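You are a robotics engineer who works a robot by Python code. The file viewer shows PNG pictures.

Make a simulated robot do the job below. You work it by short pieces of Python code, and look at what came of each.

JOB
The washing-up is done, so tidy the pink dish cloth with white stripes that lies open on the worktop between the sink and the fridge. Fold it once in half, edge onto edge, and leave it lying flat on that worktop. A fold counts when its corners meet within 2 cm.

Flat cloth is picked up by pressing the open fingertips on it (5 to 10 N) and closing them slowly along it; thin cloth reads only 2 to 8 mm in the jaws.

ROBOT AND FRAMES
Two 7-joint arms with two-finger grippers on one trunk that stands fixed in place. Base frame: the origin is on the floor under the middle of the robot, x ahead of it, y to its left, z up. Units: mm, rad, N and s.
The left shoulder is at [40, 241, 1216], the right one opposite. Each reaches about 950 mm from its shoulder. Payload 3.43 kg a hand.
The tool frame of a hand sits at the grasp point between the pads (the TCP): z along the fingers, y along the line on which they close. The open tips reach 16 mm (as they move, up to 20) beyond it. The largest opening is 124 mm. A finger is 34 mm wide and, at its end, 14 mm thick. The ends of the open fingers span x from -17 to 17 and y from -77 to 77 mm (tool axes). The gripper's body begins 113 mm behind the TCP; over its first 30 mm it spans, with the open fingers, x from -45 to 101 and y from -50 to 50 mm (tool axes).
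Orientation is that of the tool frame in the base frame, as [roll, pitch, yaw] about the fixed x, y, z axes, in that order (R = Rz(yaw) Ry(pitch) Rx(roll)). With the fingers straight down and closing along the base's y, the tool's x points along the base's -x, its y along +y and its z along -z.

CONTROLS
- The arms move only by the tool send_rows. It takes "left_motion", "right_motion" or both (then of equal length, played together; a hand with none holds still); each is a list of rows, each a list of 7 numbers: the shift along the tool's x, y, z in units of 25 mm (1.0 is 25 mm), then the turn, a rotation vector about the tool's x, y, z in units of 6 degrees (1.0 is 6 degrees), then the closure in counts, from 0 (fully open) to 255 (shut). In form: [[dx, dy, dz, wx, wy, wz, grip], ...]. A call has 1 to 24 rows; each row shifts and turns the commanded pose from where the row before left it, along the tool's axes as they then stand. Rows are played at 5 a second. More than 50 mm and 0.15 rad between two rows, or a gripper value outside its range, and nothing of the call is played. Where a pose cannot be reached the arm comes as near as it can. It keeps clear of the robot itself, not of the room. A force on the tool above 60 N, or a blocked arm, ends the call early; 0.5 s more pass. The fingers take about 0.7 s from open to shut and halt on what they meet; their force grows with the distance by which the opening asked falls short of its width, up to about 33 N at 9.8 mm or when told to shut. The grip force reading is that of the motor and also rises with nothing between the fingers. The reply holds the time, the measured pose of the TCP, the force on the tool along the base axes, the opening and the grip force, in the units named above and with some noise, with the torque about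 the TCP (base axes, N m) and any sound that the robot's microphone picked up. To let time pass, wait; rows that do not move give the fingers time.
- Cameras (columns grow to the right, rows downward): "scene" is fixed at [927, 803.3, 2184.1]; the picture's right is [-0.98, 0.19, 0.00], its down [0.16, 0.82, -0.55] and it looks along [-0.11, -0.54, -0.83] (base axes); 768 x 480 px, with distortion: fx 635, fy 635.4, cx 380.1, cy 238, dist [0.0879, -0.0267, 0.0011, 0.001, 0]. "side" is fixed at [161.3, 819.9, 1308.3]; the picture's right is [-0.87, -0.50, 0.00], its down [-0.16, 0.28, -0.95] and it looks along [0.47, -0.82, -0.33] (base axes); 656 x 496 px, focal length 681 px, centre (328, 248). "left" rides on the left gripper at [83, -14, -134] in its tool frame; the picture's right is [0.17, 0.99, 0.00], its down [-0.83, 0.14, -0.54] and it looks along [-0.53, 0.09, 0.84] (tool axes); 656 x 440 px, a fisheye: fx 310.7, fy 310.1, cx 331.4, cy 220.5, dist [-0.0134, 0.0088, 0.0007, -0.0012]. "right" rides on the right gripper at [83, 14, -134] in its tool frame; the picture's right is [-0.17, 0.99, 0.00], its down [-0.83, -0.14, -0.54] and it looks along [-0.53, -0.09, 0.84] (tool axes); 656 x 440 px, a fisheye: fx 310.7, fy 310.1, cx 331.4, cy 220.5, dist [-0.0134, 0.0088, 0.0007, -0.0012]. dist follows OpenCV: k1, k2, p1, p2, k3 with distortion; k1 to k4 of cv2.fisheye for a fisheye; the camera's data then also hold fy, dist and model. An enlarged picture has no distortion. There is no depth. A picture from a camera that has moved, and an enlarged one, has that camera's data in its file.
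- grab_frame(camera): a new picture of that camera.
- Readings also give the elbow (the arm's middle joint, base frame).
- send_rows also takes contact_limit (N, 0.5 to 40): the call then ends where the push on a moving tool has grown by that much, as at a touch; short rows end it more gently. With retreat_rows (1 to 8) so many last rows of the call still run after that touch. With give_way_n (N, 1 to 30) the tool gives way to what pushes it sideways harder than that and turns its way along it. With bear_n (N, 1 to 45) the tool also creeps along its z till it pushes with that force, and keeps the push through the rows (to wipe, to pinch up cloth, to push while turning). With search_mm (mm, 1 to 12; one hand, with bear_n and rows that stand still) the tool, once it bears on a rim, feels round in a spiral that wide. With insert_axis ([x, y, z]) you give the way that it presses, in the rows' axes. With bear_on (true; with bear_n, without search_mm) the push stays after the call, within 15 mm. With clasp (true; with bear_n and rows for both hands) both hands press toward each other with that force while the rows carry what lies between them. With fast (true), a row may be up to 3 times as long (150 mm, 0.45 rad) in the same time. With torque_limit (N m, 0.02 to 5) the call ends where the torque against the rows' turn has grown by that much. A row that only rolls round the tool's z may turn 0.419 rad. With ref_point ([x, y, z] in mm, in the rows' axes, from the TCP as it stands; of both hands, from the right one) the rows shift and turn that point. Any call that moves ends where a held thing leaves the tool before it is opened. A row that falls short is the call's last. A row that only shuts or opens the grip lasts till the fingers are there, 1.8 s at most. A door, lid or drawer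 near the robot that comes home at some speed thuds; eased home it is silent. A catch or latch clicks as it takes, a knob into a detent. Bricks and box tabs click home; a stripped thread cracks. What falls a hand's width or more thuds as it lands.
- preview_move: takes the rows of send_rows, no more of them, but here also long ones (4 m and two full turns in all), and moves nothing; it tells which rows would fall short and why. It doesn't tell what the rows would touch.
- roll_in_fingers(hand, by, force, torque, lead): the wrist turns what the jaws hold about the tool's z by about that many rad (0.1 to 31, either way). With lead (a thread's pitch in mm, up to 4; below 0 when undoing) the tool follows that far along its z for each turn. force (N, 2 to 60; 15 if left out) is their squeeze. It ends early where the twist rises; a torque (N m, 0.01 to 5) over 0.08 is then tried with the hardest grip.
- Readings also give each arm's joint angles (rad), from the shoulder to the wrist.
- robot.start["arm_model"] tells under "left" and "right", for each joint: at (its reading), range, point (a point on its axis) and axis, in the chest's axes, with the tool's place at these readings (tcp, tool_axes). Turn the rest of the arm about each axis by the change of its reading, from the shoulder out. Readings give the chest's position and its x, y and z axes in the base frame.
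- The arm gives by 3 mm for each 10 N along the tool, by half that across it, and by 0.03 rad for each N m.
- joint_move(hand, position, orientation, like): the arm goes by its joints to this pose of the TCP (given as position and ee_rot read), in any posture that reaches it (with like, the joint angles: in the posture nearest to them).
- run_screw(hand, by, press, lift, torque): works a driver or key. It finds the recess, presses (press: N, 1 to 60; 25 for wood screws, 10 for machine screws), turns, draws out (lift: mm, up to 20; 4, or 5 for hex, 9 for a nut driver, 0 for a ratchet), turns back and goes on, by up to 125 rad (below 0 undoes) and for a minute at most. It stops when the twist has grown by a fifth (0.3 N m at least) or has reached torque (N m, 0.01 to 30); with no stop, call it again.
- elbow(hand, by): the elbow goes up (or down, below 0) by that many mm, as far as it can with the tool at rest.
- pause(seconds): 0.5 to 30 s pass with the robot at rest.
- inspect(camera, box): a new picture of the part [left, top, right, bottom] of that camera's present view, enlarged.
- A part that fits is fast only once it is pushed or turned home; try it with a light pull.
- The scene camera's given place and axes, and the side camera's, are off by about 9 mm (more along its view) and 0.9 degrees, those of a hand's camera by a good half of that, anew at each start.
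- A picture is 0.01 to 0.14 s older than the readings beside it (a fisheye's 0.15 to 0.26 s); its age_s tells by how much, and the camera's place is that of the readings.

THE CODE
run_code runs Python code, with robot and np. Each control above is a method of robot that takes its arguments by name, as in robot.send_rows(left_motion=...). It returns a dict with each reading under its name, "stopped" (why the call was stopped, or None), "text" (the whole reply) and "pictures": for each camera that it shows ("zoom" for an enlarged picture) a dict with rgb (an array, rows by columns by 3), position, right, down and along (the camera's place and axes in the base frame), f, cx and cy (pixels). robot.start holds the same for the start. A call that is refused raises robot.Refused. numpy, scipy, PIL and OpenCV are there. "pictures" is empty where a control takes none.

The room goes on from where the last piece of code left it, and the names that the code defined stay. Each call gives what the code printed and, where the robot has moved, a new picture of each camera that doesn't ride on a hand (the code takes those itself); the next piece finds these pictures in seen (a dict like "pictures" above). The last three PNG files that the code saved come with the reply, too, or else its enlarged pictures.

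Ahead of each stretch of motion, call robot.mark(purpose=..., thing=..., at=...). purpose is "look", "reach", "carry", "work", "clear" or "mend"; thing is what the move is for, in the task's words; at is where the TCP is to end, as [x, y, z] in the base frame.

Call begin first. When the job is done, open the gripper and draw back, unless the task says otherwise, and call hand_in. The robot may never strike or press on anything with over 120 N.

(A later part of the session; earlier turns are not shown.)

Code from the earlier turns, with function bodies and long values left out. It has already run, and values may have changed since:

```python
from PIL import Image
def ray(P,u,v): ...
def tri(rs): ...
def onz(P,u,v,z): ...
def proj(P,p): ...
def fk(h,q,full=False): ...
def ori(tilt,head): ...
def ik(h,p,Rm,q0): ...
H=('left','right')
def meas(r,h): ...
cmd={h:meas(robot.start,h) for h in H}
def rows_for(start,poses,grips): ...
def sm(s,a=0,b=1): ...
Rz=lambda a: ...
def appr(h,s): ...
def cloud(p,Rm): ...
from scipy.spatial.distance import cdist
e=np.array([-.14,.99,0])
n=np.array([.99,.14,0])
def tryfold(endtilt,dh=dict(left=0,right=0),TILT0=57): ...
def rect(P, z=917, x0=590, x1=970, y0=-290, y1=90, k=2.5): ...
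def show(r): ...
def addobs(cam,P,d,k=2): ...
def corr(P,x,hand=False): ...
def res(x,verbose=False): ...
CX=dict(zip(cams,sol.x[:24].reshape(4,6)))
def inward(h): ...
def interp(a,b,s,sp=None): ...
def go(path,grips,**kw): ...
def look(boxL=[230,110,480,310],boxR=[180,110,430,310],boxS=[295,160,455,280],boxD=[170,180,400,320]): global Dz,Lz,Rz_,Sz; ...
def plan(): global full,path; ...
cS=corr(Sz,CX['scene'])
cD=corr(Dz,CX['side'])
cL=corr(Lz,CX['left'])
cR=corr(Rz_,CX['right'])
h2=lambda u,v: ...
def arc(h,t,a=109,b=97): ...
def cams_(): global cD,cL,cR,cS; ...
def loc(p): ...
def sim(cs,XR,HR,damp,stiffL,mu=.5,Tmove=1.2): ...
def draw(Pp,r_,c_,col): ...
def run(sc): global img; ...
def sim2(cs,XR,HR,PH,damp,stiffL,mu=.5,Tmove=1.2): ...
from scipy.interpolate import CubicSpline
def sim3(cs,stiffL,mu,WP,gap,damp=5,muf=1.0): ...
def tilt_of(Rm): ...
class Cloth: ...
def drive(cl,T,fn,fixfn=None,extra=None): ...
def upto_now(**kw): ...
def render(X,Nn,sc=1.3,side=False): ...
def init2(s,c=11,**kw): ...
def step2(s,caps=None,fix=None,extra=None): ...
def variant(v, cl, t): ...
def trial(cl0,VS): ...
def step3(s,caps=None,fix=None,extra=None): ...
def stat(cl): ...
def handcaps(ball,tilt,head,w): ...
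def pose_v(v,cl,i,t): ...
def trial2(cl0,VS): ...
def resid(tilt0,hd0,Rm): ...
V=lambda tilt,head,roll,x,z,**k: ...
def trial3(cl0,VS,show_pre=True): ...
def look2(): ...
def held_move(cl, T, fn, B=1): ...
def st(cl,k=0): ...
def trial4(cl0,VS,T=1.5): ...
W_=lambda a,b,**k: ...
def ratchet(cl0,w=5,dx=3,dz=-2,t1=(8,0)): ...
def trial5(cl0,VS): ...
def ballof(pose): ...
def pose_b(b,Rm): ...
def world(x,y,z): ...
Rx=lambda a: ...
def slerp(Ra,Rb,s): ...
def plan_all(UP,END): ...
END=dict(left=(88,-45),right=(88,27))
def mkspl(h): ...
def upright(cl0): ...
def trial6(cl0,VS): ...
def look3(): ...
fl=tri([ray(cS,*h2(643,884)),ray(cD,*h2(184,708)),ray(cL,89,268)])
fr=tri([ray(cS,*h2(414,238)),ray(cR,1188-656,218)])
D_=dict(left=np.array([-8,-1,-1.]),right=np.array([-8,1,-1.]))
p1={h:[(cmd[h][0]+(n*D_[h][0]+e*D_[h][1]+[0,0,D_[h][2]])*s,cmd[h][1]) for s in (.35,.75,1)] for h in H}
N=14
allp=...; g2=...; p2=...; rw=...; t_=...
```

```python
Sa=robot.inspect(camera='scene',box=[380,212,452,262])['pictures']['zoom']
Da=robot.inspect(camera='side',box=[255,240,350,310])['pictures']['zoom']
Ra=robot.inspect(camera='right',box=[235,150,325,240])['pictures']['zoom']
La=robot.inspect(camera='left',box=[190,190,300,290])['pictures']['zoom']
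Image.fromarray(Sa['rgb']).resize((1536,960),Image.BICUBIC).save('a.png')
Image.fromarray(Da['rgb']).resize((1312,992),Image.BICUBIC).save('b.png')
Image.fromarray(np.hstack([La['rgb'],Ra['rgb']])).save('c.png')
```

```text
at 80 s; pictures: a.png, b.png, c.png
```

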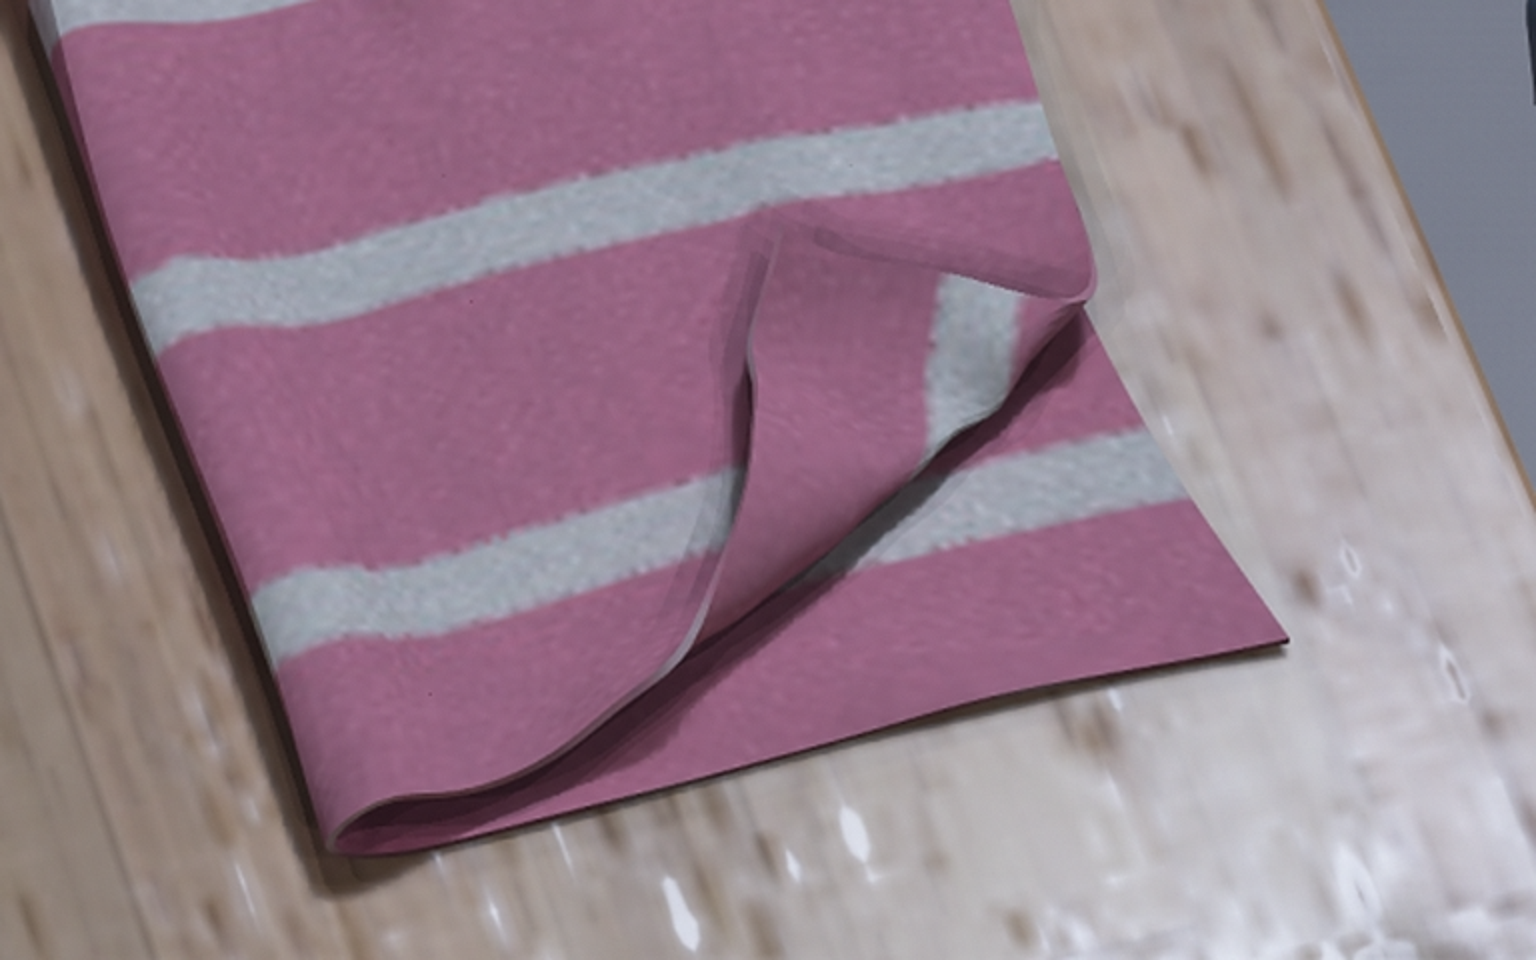

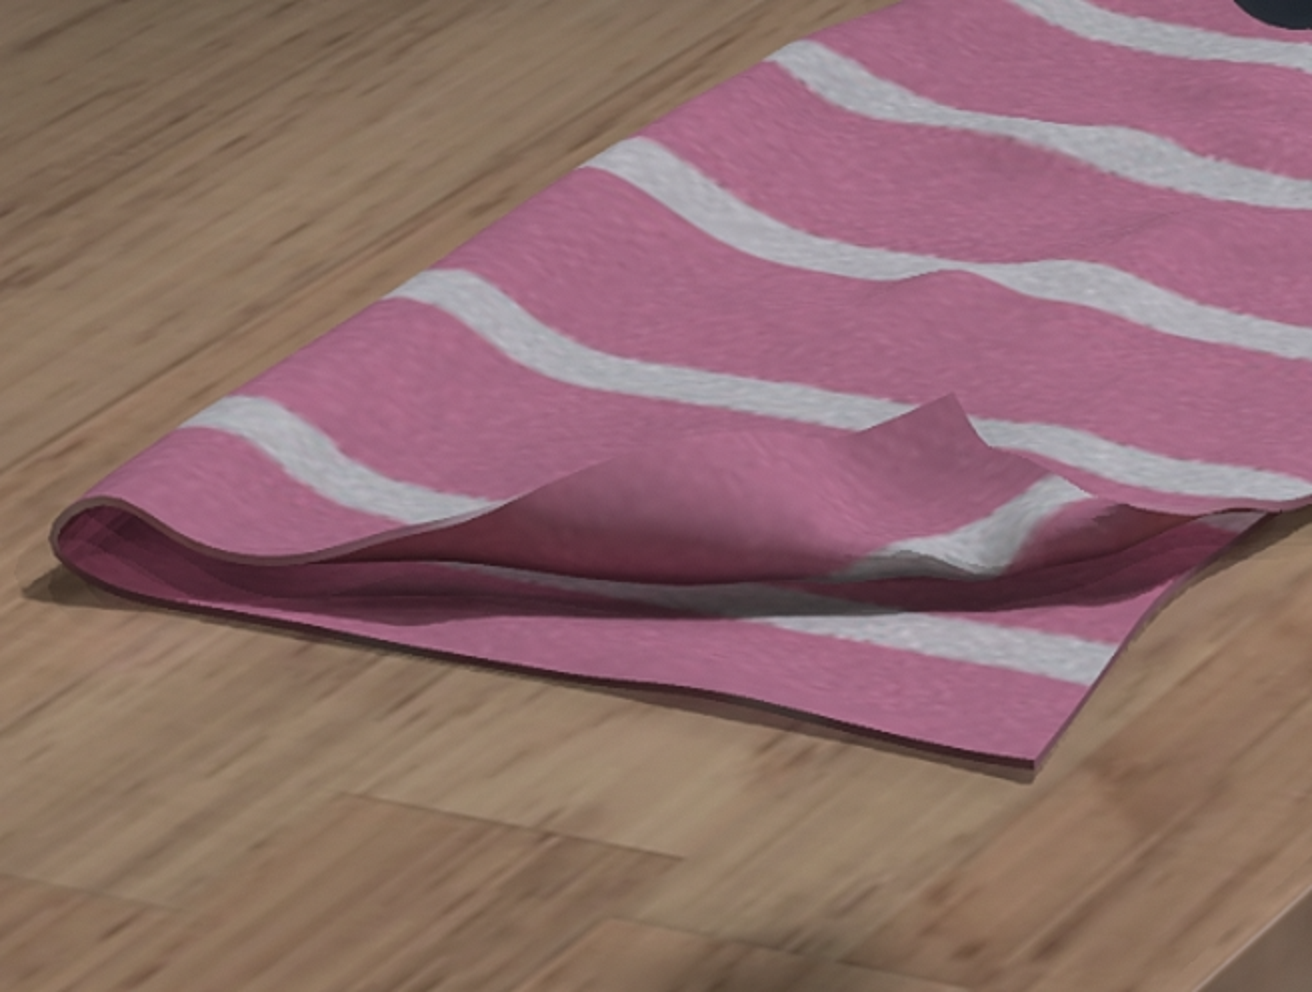

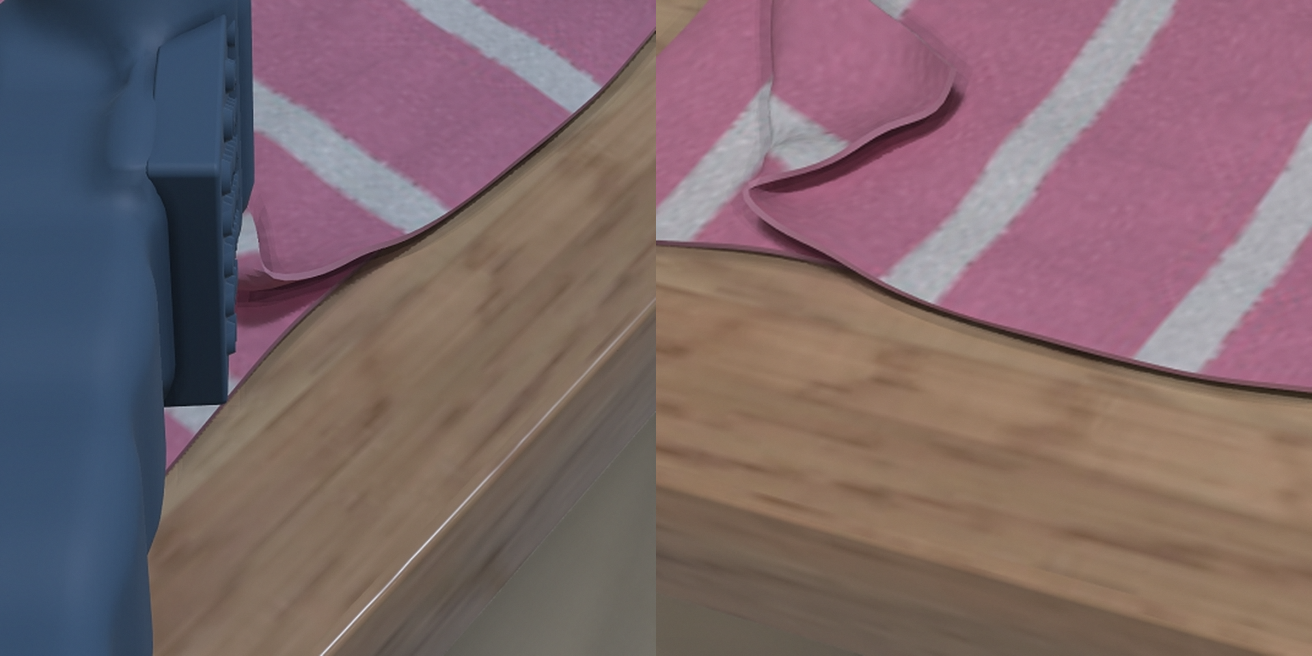

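```python
aS=corr(Sa,CX['scene']);aD=corr(Da,CX['side']);aR=corr(Ra,CX['right']);aL=corr(La,CX['left'])
def T3(nme,s=None,d=None,r_=None,l=None):
    rs=([ray(aS,*h2(*s))] if s else [])+([ray(aD,*h2(*d))] if d else [])+([ray(aR,r_[0]-656,r_[1])] if r_ else [])+([ray(aL,*l)] if l else [])
    p,er=tri(rs);print(nme,loc(p),er);return p
Ct=T3('C',(1290,640),(1035,762))
Dt=T3('tip',(779,232),(952,394),(955,72))
T3('stripe end a',(942,272),(1057,476),(846,147));T3('stripe end b',(1022,294),(1095,498),(806,172))
T3('edge U',(1090,296),None,(748,193),(275,277))
T3('stripe kink',(997,410),(1000,572),(768,150))
T3('stripe U',(930,452),(860,562),(768,85))
T3('side a',(752,372),(850,435))
T3('side b',(683,662),(500,505))
T3('side c',(520,778),(290,560))
T3('loop',(328,845),(52,540))
for u,v in ((900,288),(1150,360)): print('front edge',loc(onz(aR,u-656,v,912)))
Image.fromarray(rect(cS,z=913,x0=600,x1=840,y0=-290,y1=50,k=3.5)).save('a.png')
```

```text
C [-0.65  1.38  1.2 ] [0.0, 0.0]
tip [ 39.49 -71.17  12.31] [1.2, 0.8, 1.6]
stripe end a [ 21.39 -59.31   9.76] [1.7, 0.1, 1.7]
stripe end b [ 14.14 -54.02   9.55] [0.1, 0.6, 0.7]
edge U [  6.16 -49.11  11.63] [0.8, 1.0, 0.3]
stripe kink [ 21.36 -40.91   4.75] [1.0, 0.4, 0.8]
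stripe U [ 34.04 -34.52   7.28] [1.8, 1.7, 0.8]
side a [ 48.59 -56.14  10.17] [2.9, 2.9]
side b [ 73.49 -15.68  12.49] [2.1, 2.1]
side c [ 97.05 -10.74   4.28] [1.5, 1.5]
loop [124.26  -7.72   4.58] [0.2, 0.2]
front edge [ -1.05 -77.28   2.  ]
front edge [  -6.16 -124.2     2.  ]
at 80 s; pictures: a.png
```

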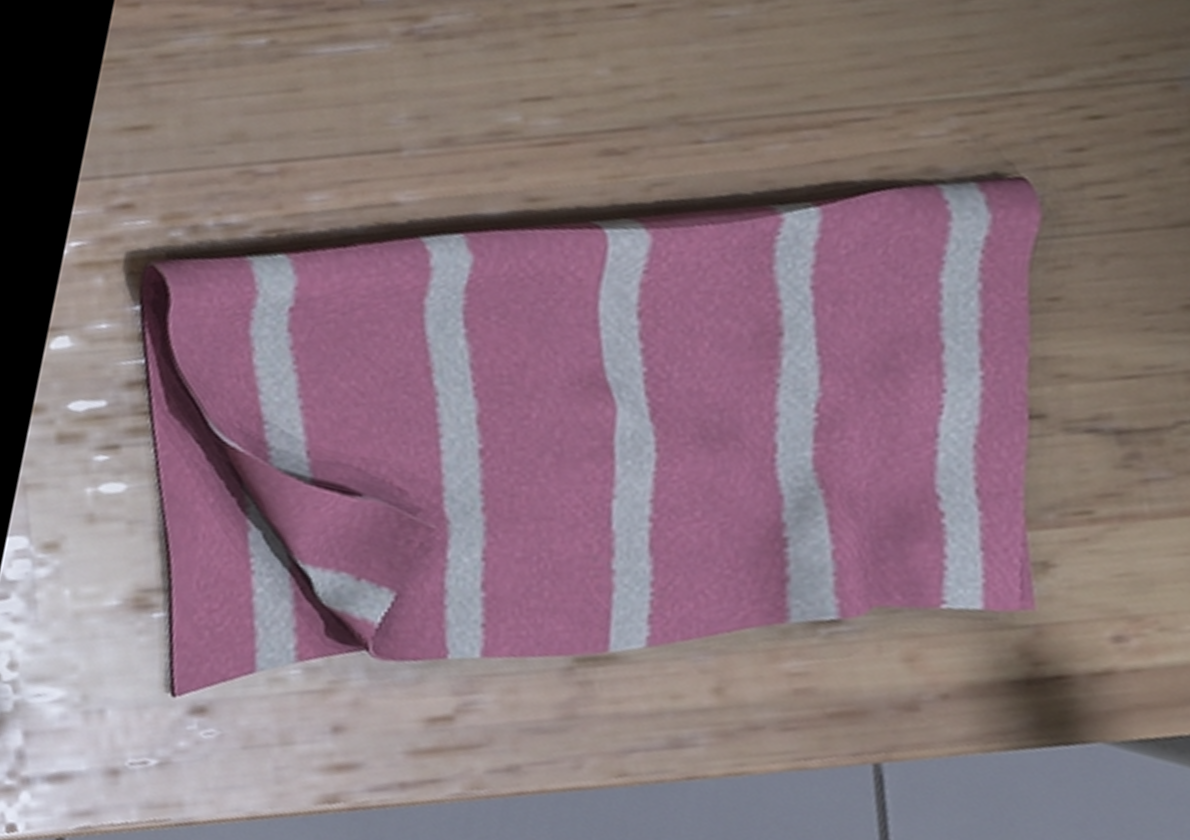

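```python
Wd=56;GW=255*(1-Wd/124)
m_=n*-.40+e*.917;m_/=np.linalg.norm(m_);HDp=28
tip=world(39.8,-71.5,0)
LIP=np.array([0,Wd/2,18.5])
def fpose(b,zlow,lean,tilt=3):
    Rm=ori(tilt,HDp)@Rx(lean);p=tip+m_*b-Rm@LIP
    low=min((p+Rm@[sx*10.5,Wd/2+10.7,10.7])[2] for sx in(-1,1))-8.5
    return p+[0,0,zlow-low],Rm
P0_=fpose(-9,914.5,7)
N=18;path={'right':[],'left':[]}
Lend=(np.array([470,105,1050.]),cmd['left'][1])
for i in range(1,N+1):
    s=i/N;p=cmd['right'][0]+(P0_[0]-cmd['right'][0])*[sm(s,0,.8),sm(s,0.05,.8),sm(s,.3,1)]
    path['right'].append((p,slerp(cmd['right'][1],P0_[1],.3*min(1,s/.8)+.7*sm(s,0,.8))))
    path['left'].append(interp(cmd['left'],Lend,sm(s,0,.7)))
PK=CubicSpline([-9,8,24,38,54,72],[[914.5,7],[915.8,9],[920,14],[926,19],[933,22],[945,22]])
bs_=[-9+81*(.6*i/14+.4*sm(i/14)) for i in range(1,15)]
push=[fpose(b,*PK(b)) for b in bs_]
gr=dict(right=[GW*sm(i/N,0,.6) for i in range(1,N+1)],left=[0]*N)
print(P0_[0],push[-1][0],[int(cdist(cloud(*a),cloud(*b)).min()) for a,b in zip(path['left'],path['right'])],[int(cdist(cloud(*Lend),cloud(*b)).min()) for b in push])
co={'right':path['right'][1::2]+push[1::2],'left':path['left'][1::2]+[Lend]*7}
rw={h:rows_for(cmd[h],co[h],[GW if h=='right' else 0]*16) for h in H}
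t1=robot.preview_move(left_motion=rw['left'],right_motion=rw['right'])['text'];print(t1)
rw={h:rows_for(cmd[h],path[h],gr[h]) for h in H}
print([(np.linalg.norm(np.array(rw[h])[:,3:6],axis=1)*np.radians(6)).max() for h in H])
t_=robot.preview_move(left_motion=rw['left'],right_motion=rw['right'])['text'];print(t_)
if 'every row is in reach' in t_ and 'every row is in reach' in t1:
    robot.mark(purpose='mend',thing='pink dish cloth with white stripes',at=[float(v) for v in P0_[0]])
    r=go(path,gr);look(boxL=[200,120,420,300],boxR=[200,130,460,350],boxS=[365,195,465,265],boxD=[250,225,360,308]);cams_()
```

```text
[682.29 -52.5  938.87] [642.61  10.59 978.43] [90, 97, 107, 117, 127, 139, 153, 161, 164, 168, 168, 167, 165, 166, 167, 167, 167, 167] [163, 159, 156, 152, 148, 143, 138, 133, 128, 123, 116, 110, 104, 99]
every row is in reach
[np.float64(0.0), np.float64(0.10961250195802694)]
every row is in reach
t 84.4 stopped None
left [ 471.6  105.9 1050.4] err [1.6 0.9 0.4] [-0.21 -0.06 -0.04] F [0.2, -0.2, 0.2] T [0.01, 0.0, -0.01] w 124.1 0.1 q [0.476, 1.166, -0.74, 2.351, -2.075, 0.351, -0.082]
right [681.1 -52.2 938.4] err [-1.19  0.3  -0.47] [ 0.14  0.16 -0.14] F [-0.7, -1.1, -0.4] T [0.01, -0.02, 0.07] w 55.9 0.0 q [1.384, 0.14, -1.232, 0.84, -2.442, 1.953, -0.468]
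at 84 s; pictures: scene, side, a.png, b.png, c.png
```

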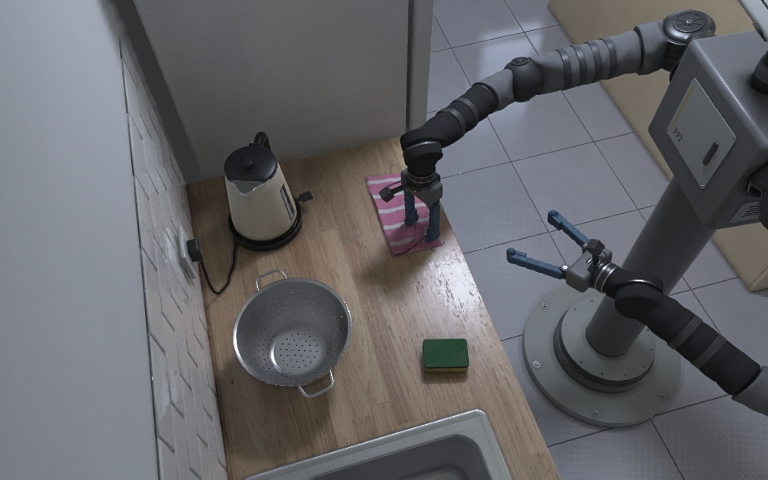

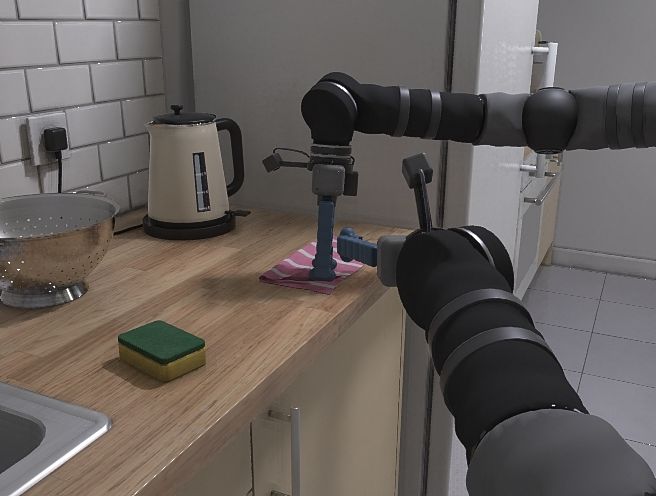

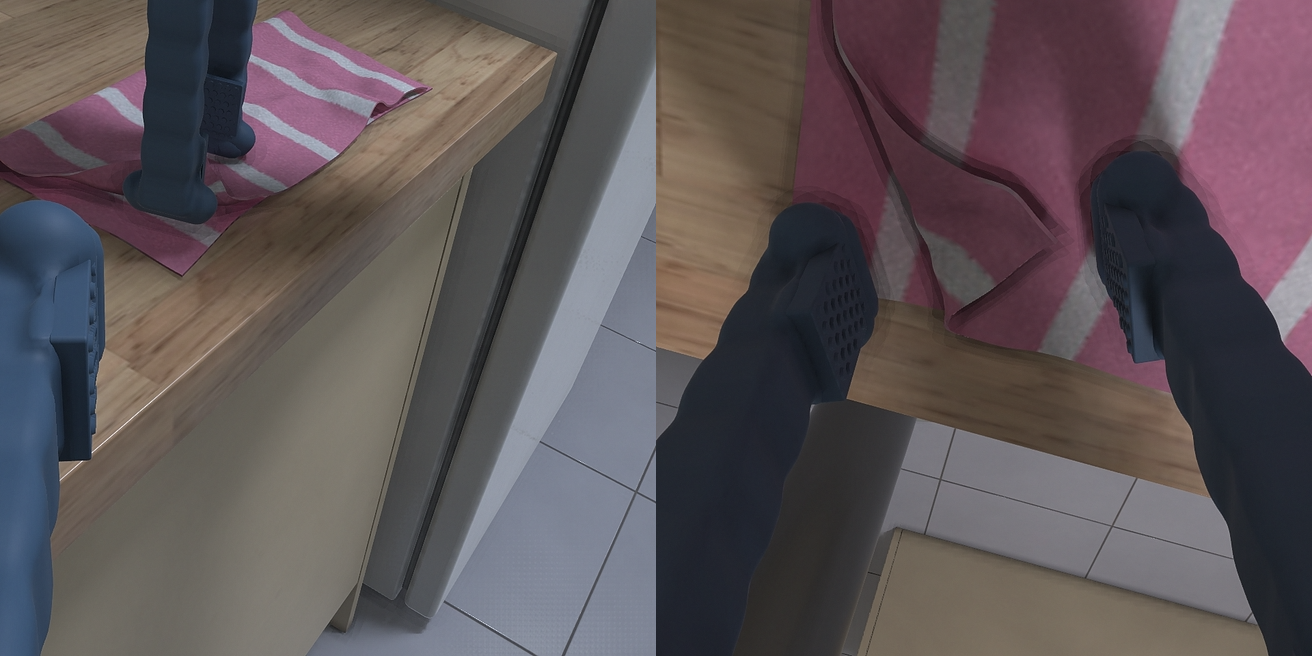

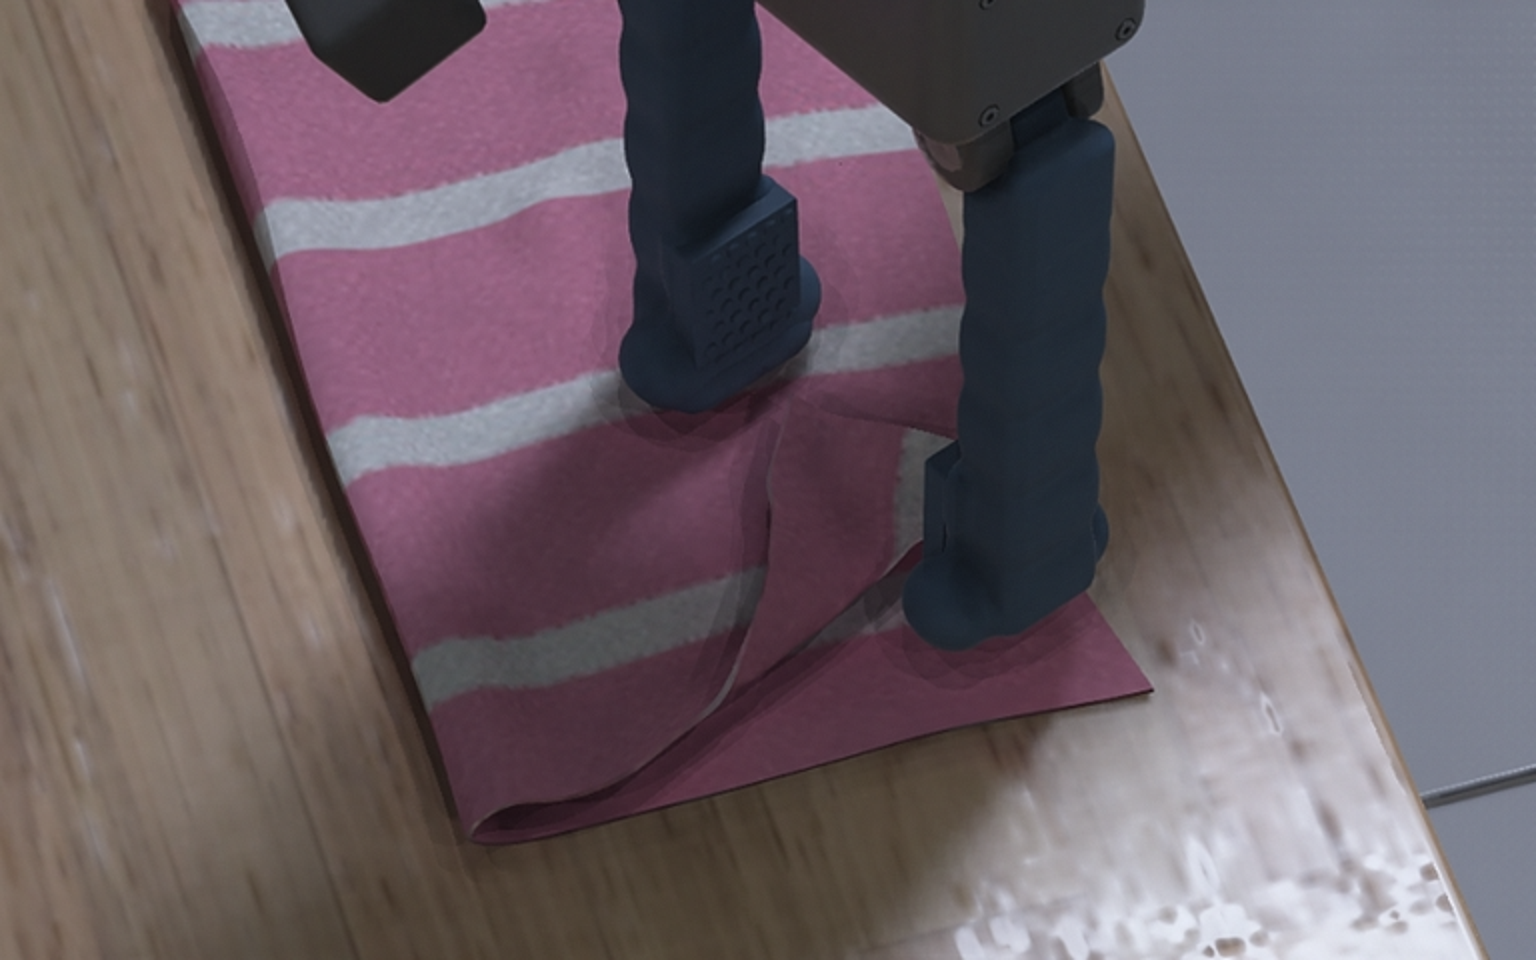

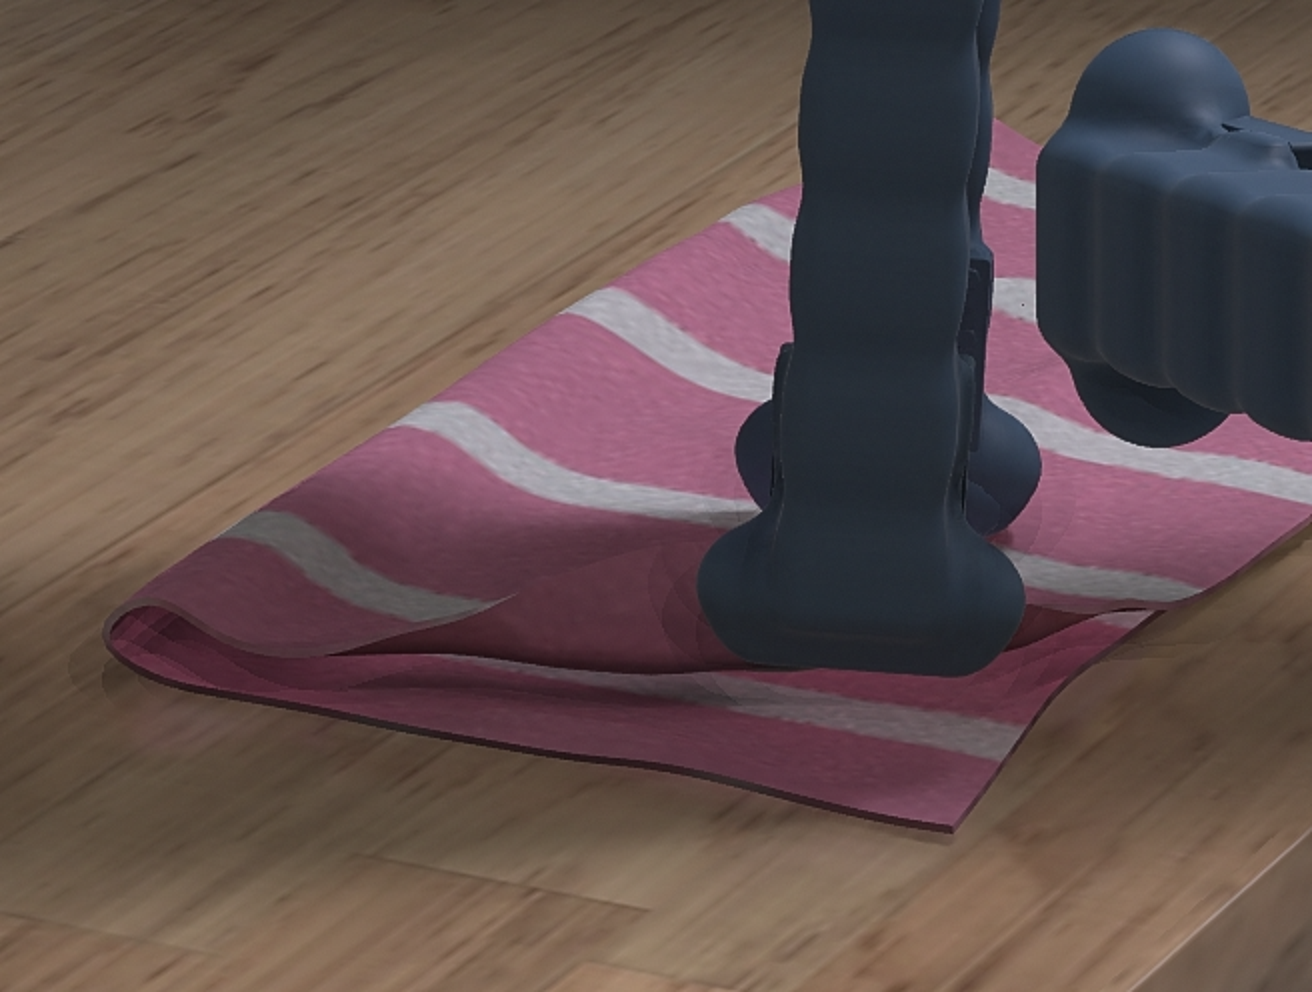

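```python
print('tip',loc(tri([ray(cS,*h2(779,424)),ray(cR,1052-656,243)])[0]))
p,Rm=meas(r,'right');print('lip',loc(p+Rm@LIP))
PK=CubicSpline([-9,8,24,38,54,72],[[914.5,7],[915.0,8],[918.5,13],[924,18],[932,22],[945,22]])
K=12;bs_=[-9+57*(.6*i/K+.4*sm(i/K)) for i in range(1,K+1)]
push={'right':[fpose(b,*PK(b)) for b in bs_]}
robot.mark(purpose='mend',thing='pink dish cloth with white stripes',at=[float(v) for v in push['right'][-1][0]])
r=go(push,[GW]*K,contact_limit=3);look(boxL=[200,120,420,300],boxR=[200,130,460,350],boxS=[365,195,465,265],boxD=[250,225,360,308]);cams_()
```

```text
tip [ 40.59 -68.74  14.09]
lip [ 42.14 -79.23   6.57]
t 87.5 stopped None
left [ 471.6  105.8 1050.4] err [1.6 0.8 0.4] [-0.22 -0.04 -0.09] F [0.4, 0.2, -0.2] T [0.02, 0.02, -0.01] w 124.1 0.1 q [0.476, 1.166, -0.74, 2.351, -2.075, 0.351, -0.082]
right [654.2  -8.7 961.1] err [-0.74  0.65 -0.42] [-0.27  0.27 -0.39] F [-0.1, -0.5, -0.1] T [0.02, 0.01, 0.01] w 55.9 0.1 q [1.344, 0.131, -1.093, 0.848, -2.353, 2.004, -0.49]
at 88 s; pictures: scene, side, a.png, b.png, c.png
```

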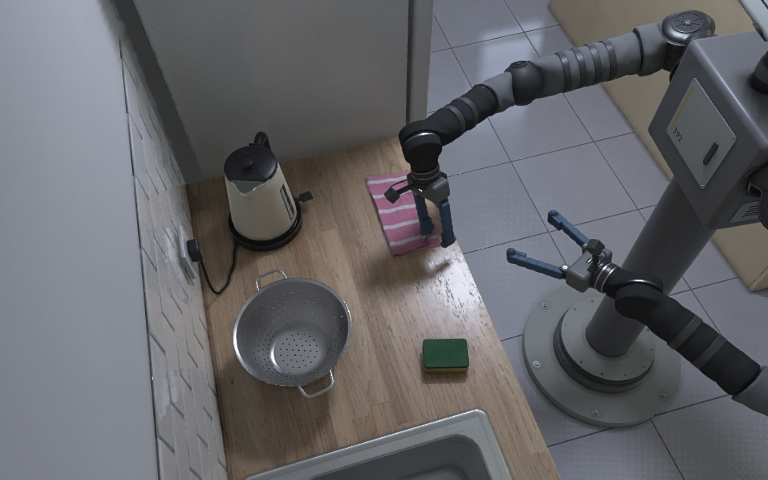

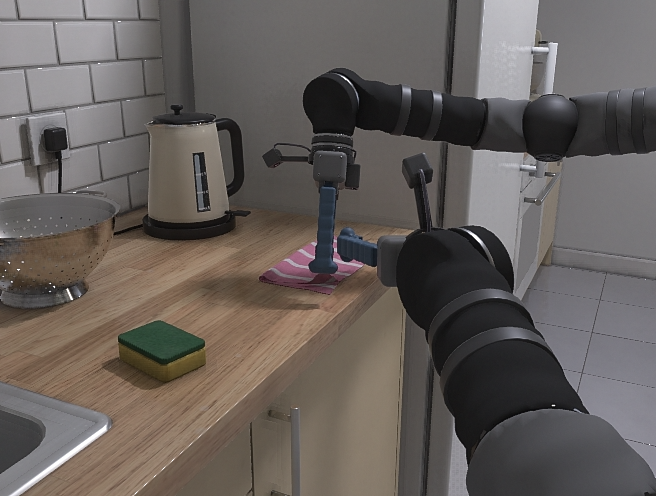

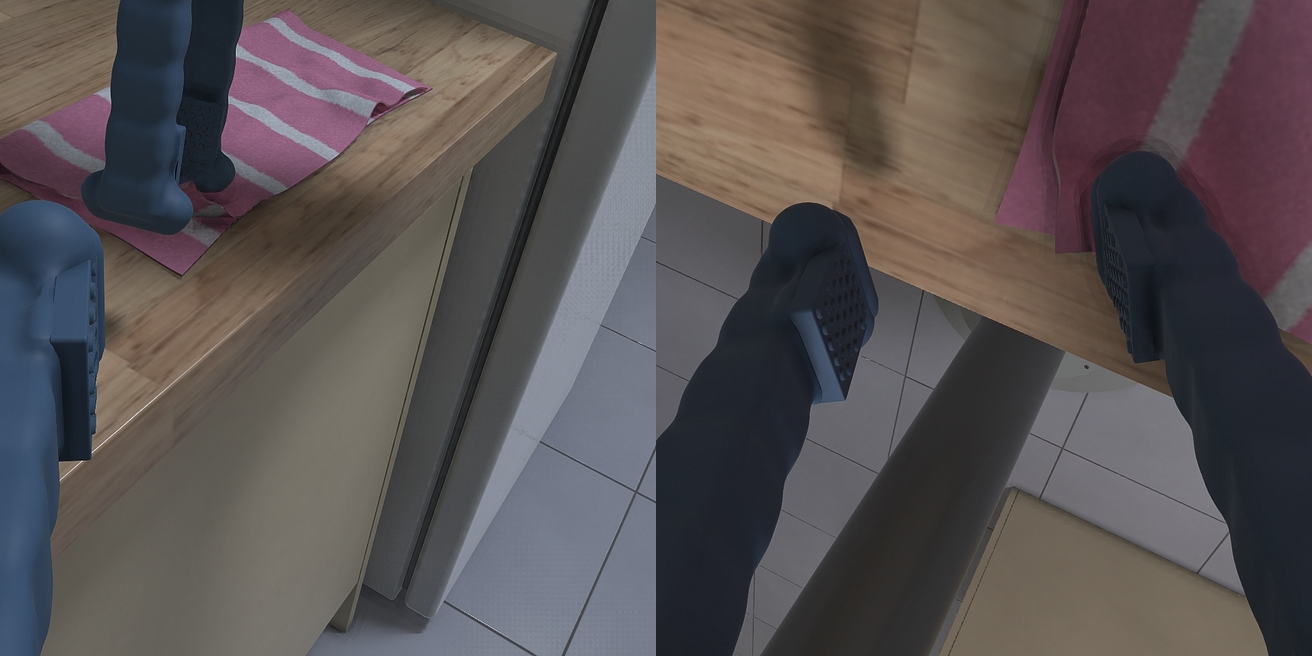

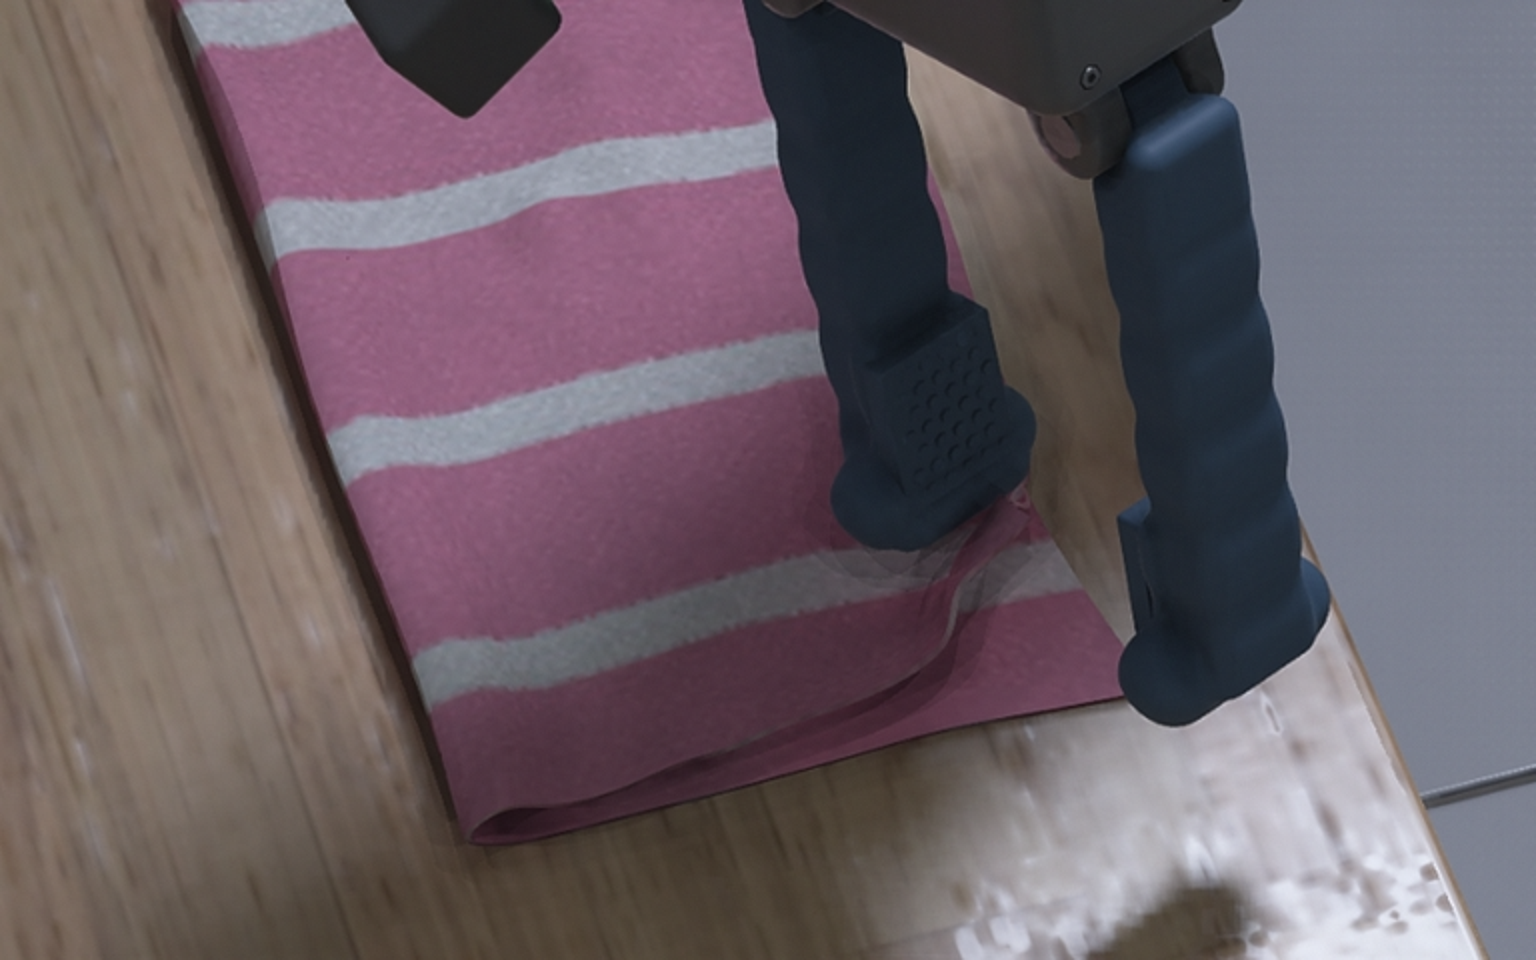

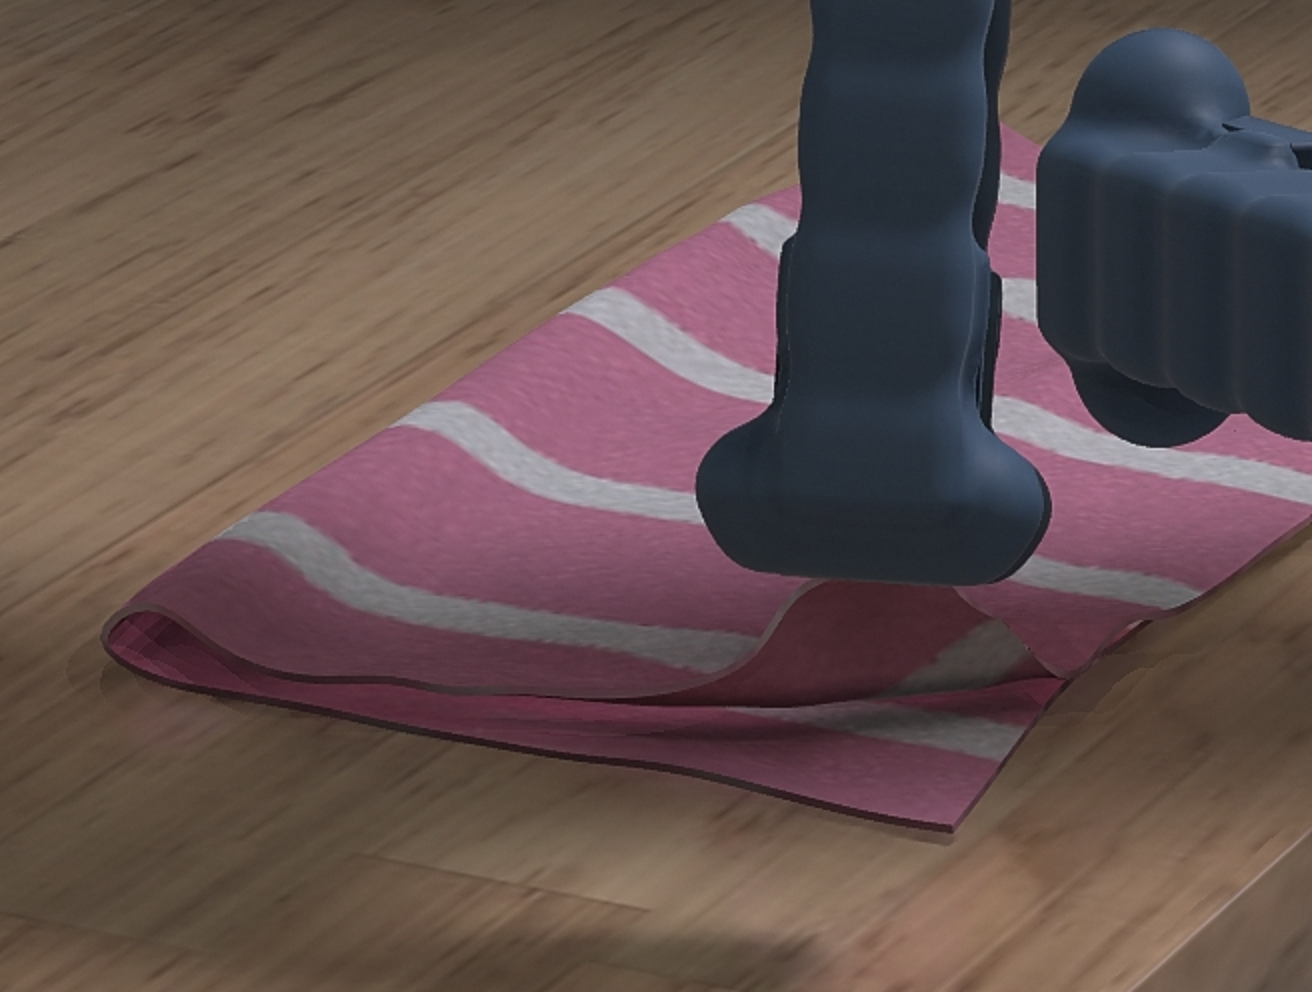

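```python
print('tip',loc(tri([ray(cS,*h2(1026,488)),ray(cR,1056-656,252)])[0]),tri([ray(cS,*h2(1026,488)),ray(cR,1056-656,252)])[1])
p,Rm=meas(r,'right');print('lip',loc(p+Rm@LIP))
z0,l0=PK(48);K=7
push={'right':[fpose(48+32*s,z0-6*s,l0) for s in [.6*i/K+.4*sm(i/K) for i in range(1,K+1)]]}
rw=rows_for(cmd['right'],push['right'],[GW]*K);t_=robot.preview_move(right_motion=rw)['text'];print(t_)
if 'every row is in reach' in t_:
    robot.mark(purpose='mend',thing='pink dish cloth with white stripes',at=[float(v) for v in push['right'][-1][0]])
    r=go(push,[GW]*K,contact_limit=3);look(boxL=[200,120,420,300],boxR=[230,90,490,310],boxS=[365,195,465,265],boxD=[250,225,360,308]);cams_()
```

```text
tip [ 15.7  -23.44  37.85] [0.3, 0.3]
lip [ 19.69 -26.91  23.92]
every row is in reach
t 89.6 stopped None
left [ 471.6  105.9 1050.5] err [1.6 0.9 0.5] [-0.22 -0.04 -0.09] F [-0.6, -0.7, 0.8] T [0.02, 0.01, 0.01] w 124.1 0.0 q [0.476, 1.166, -0.74, 2.351, -2.075, 0.351, -0.082]
right [637.4  19.  954. ] err [-0.77  1.1  -1.52] [-0.27  0.27 -0.27] F [-0.9, 0.6, 0.1] T [0.04, 0.02, -0.05] w 55.9 0.1 q [1.314, 0.117, -1.091, 0.93, -2.363, 1.986, -0.4]
at 90 s; pictures: scene, side, a.png, b.png, c.png
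```

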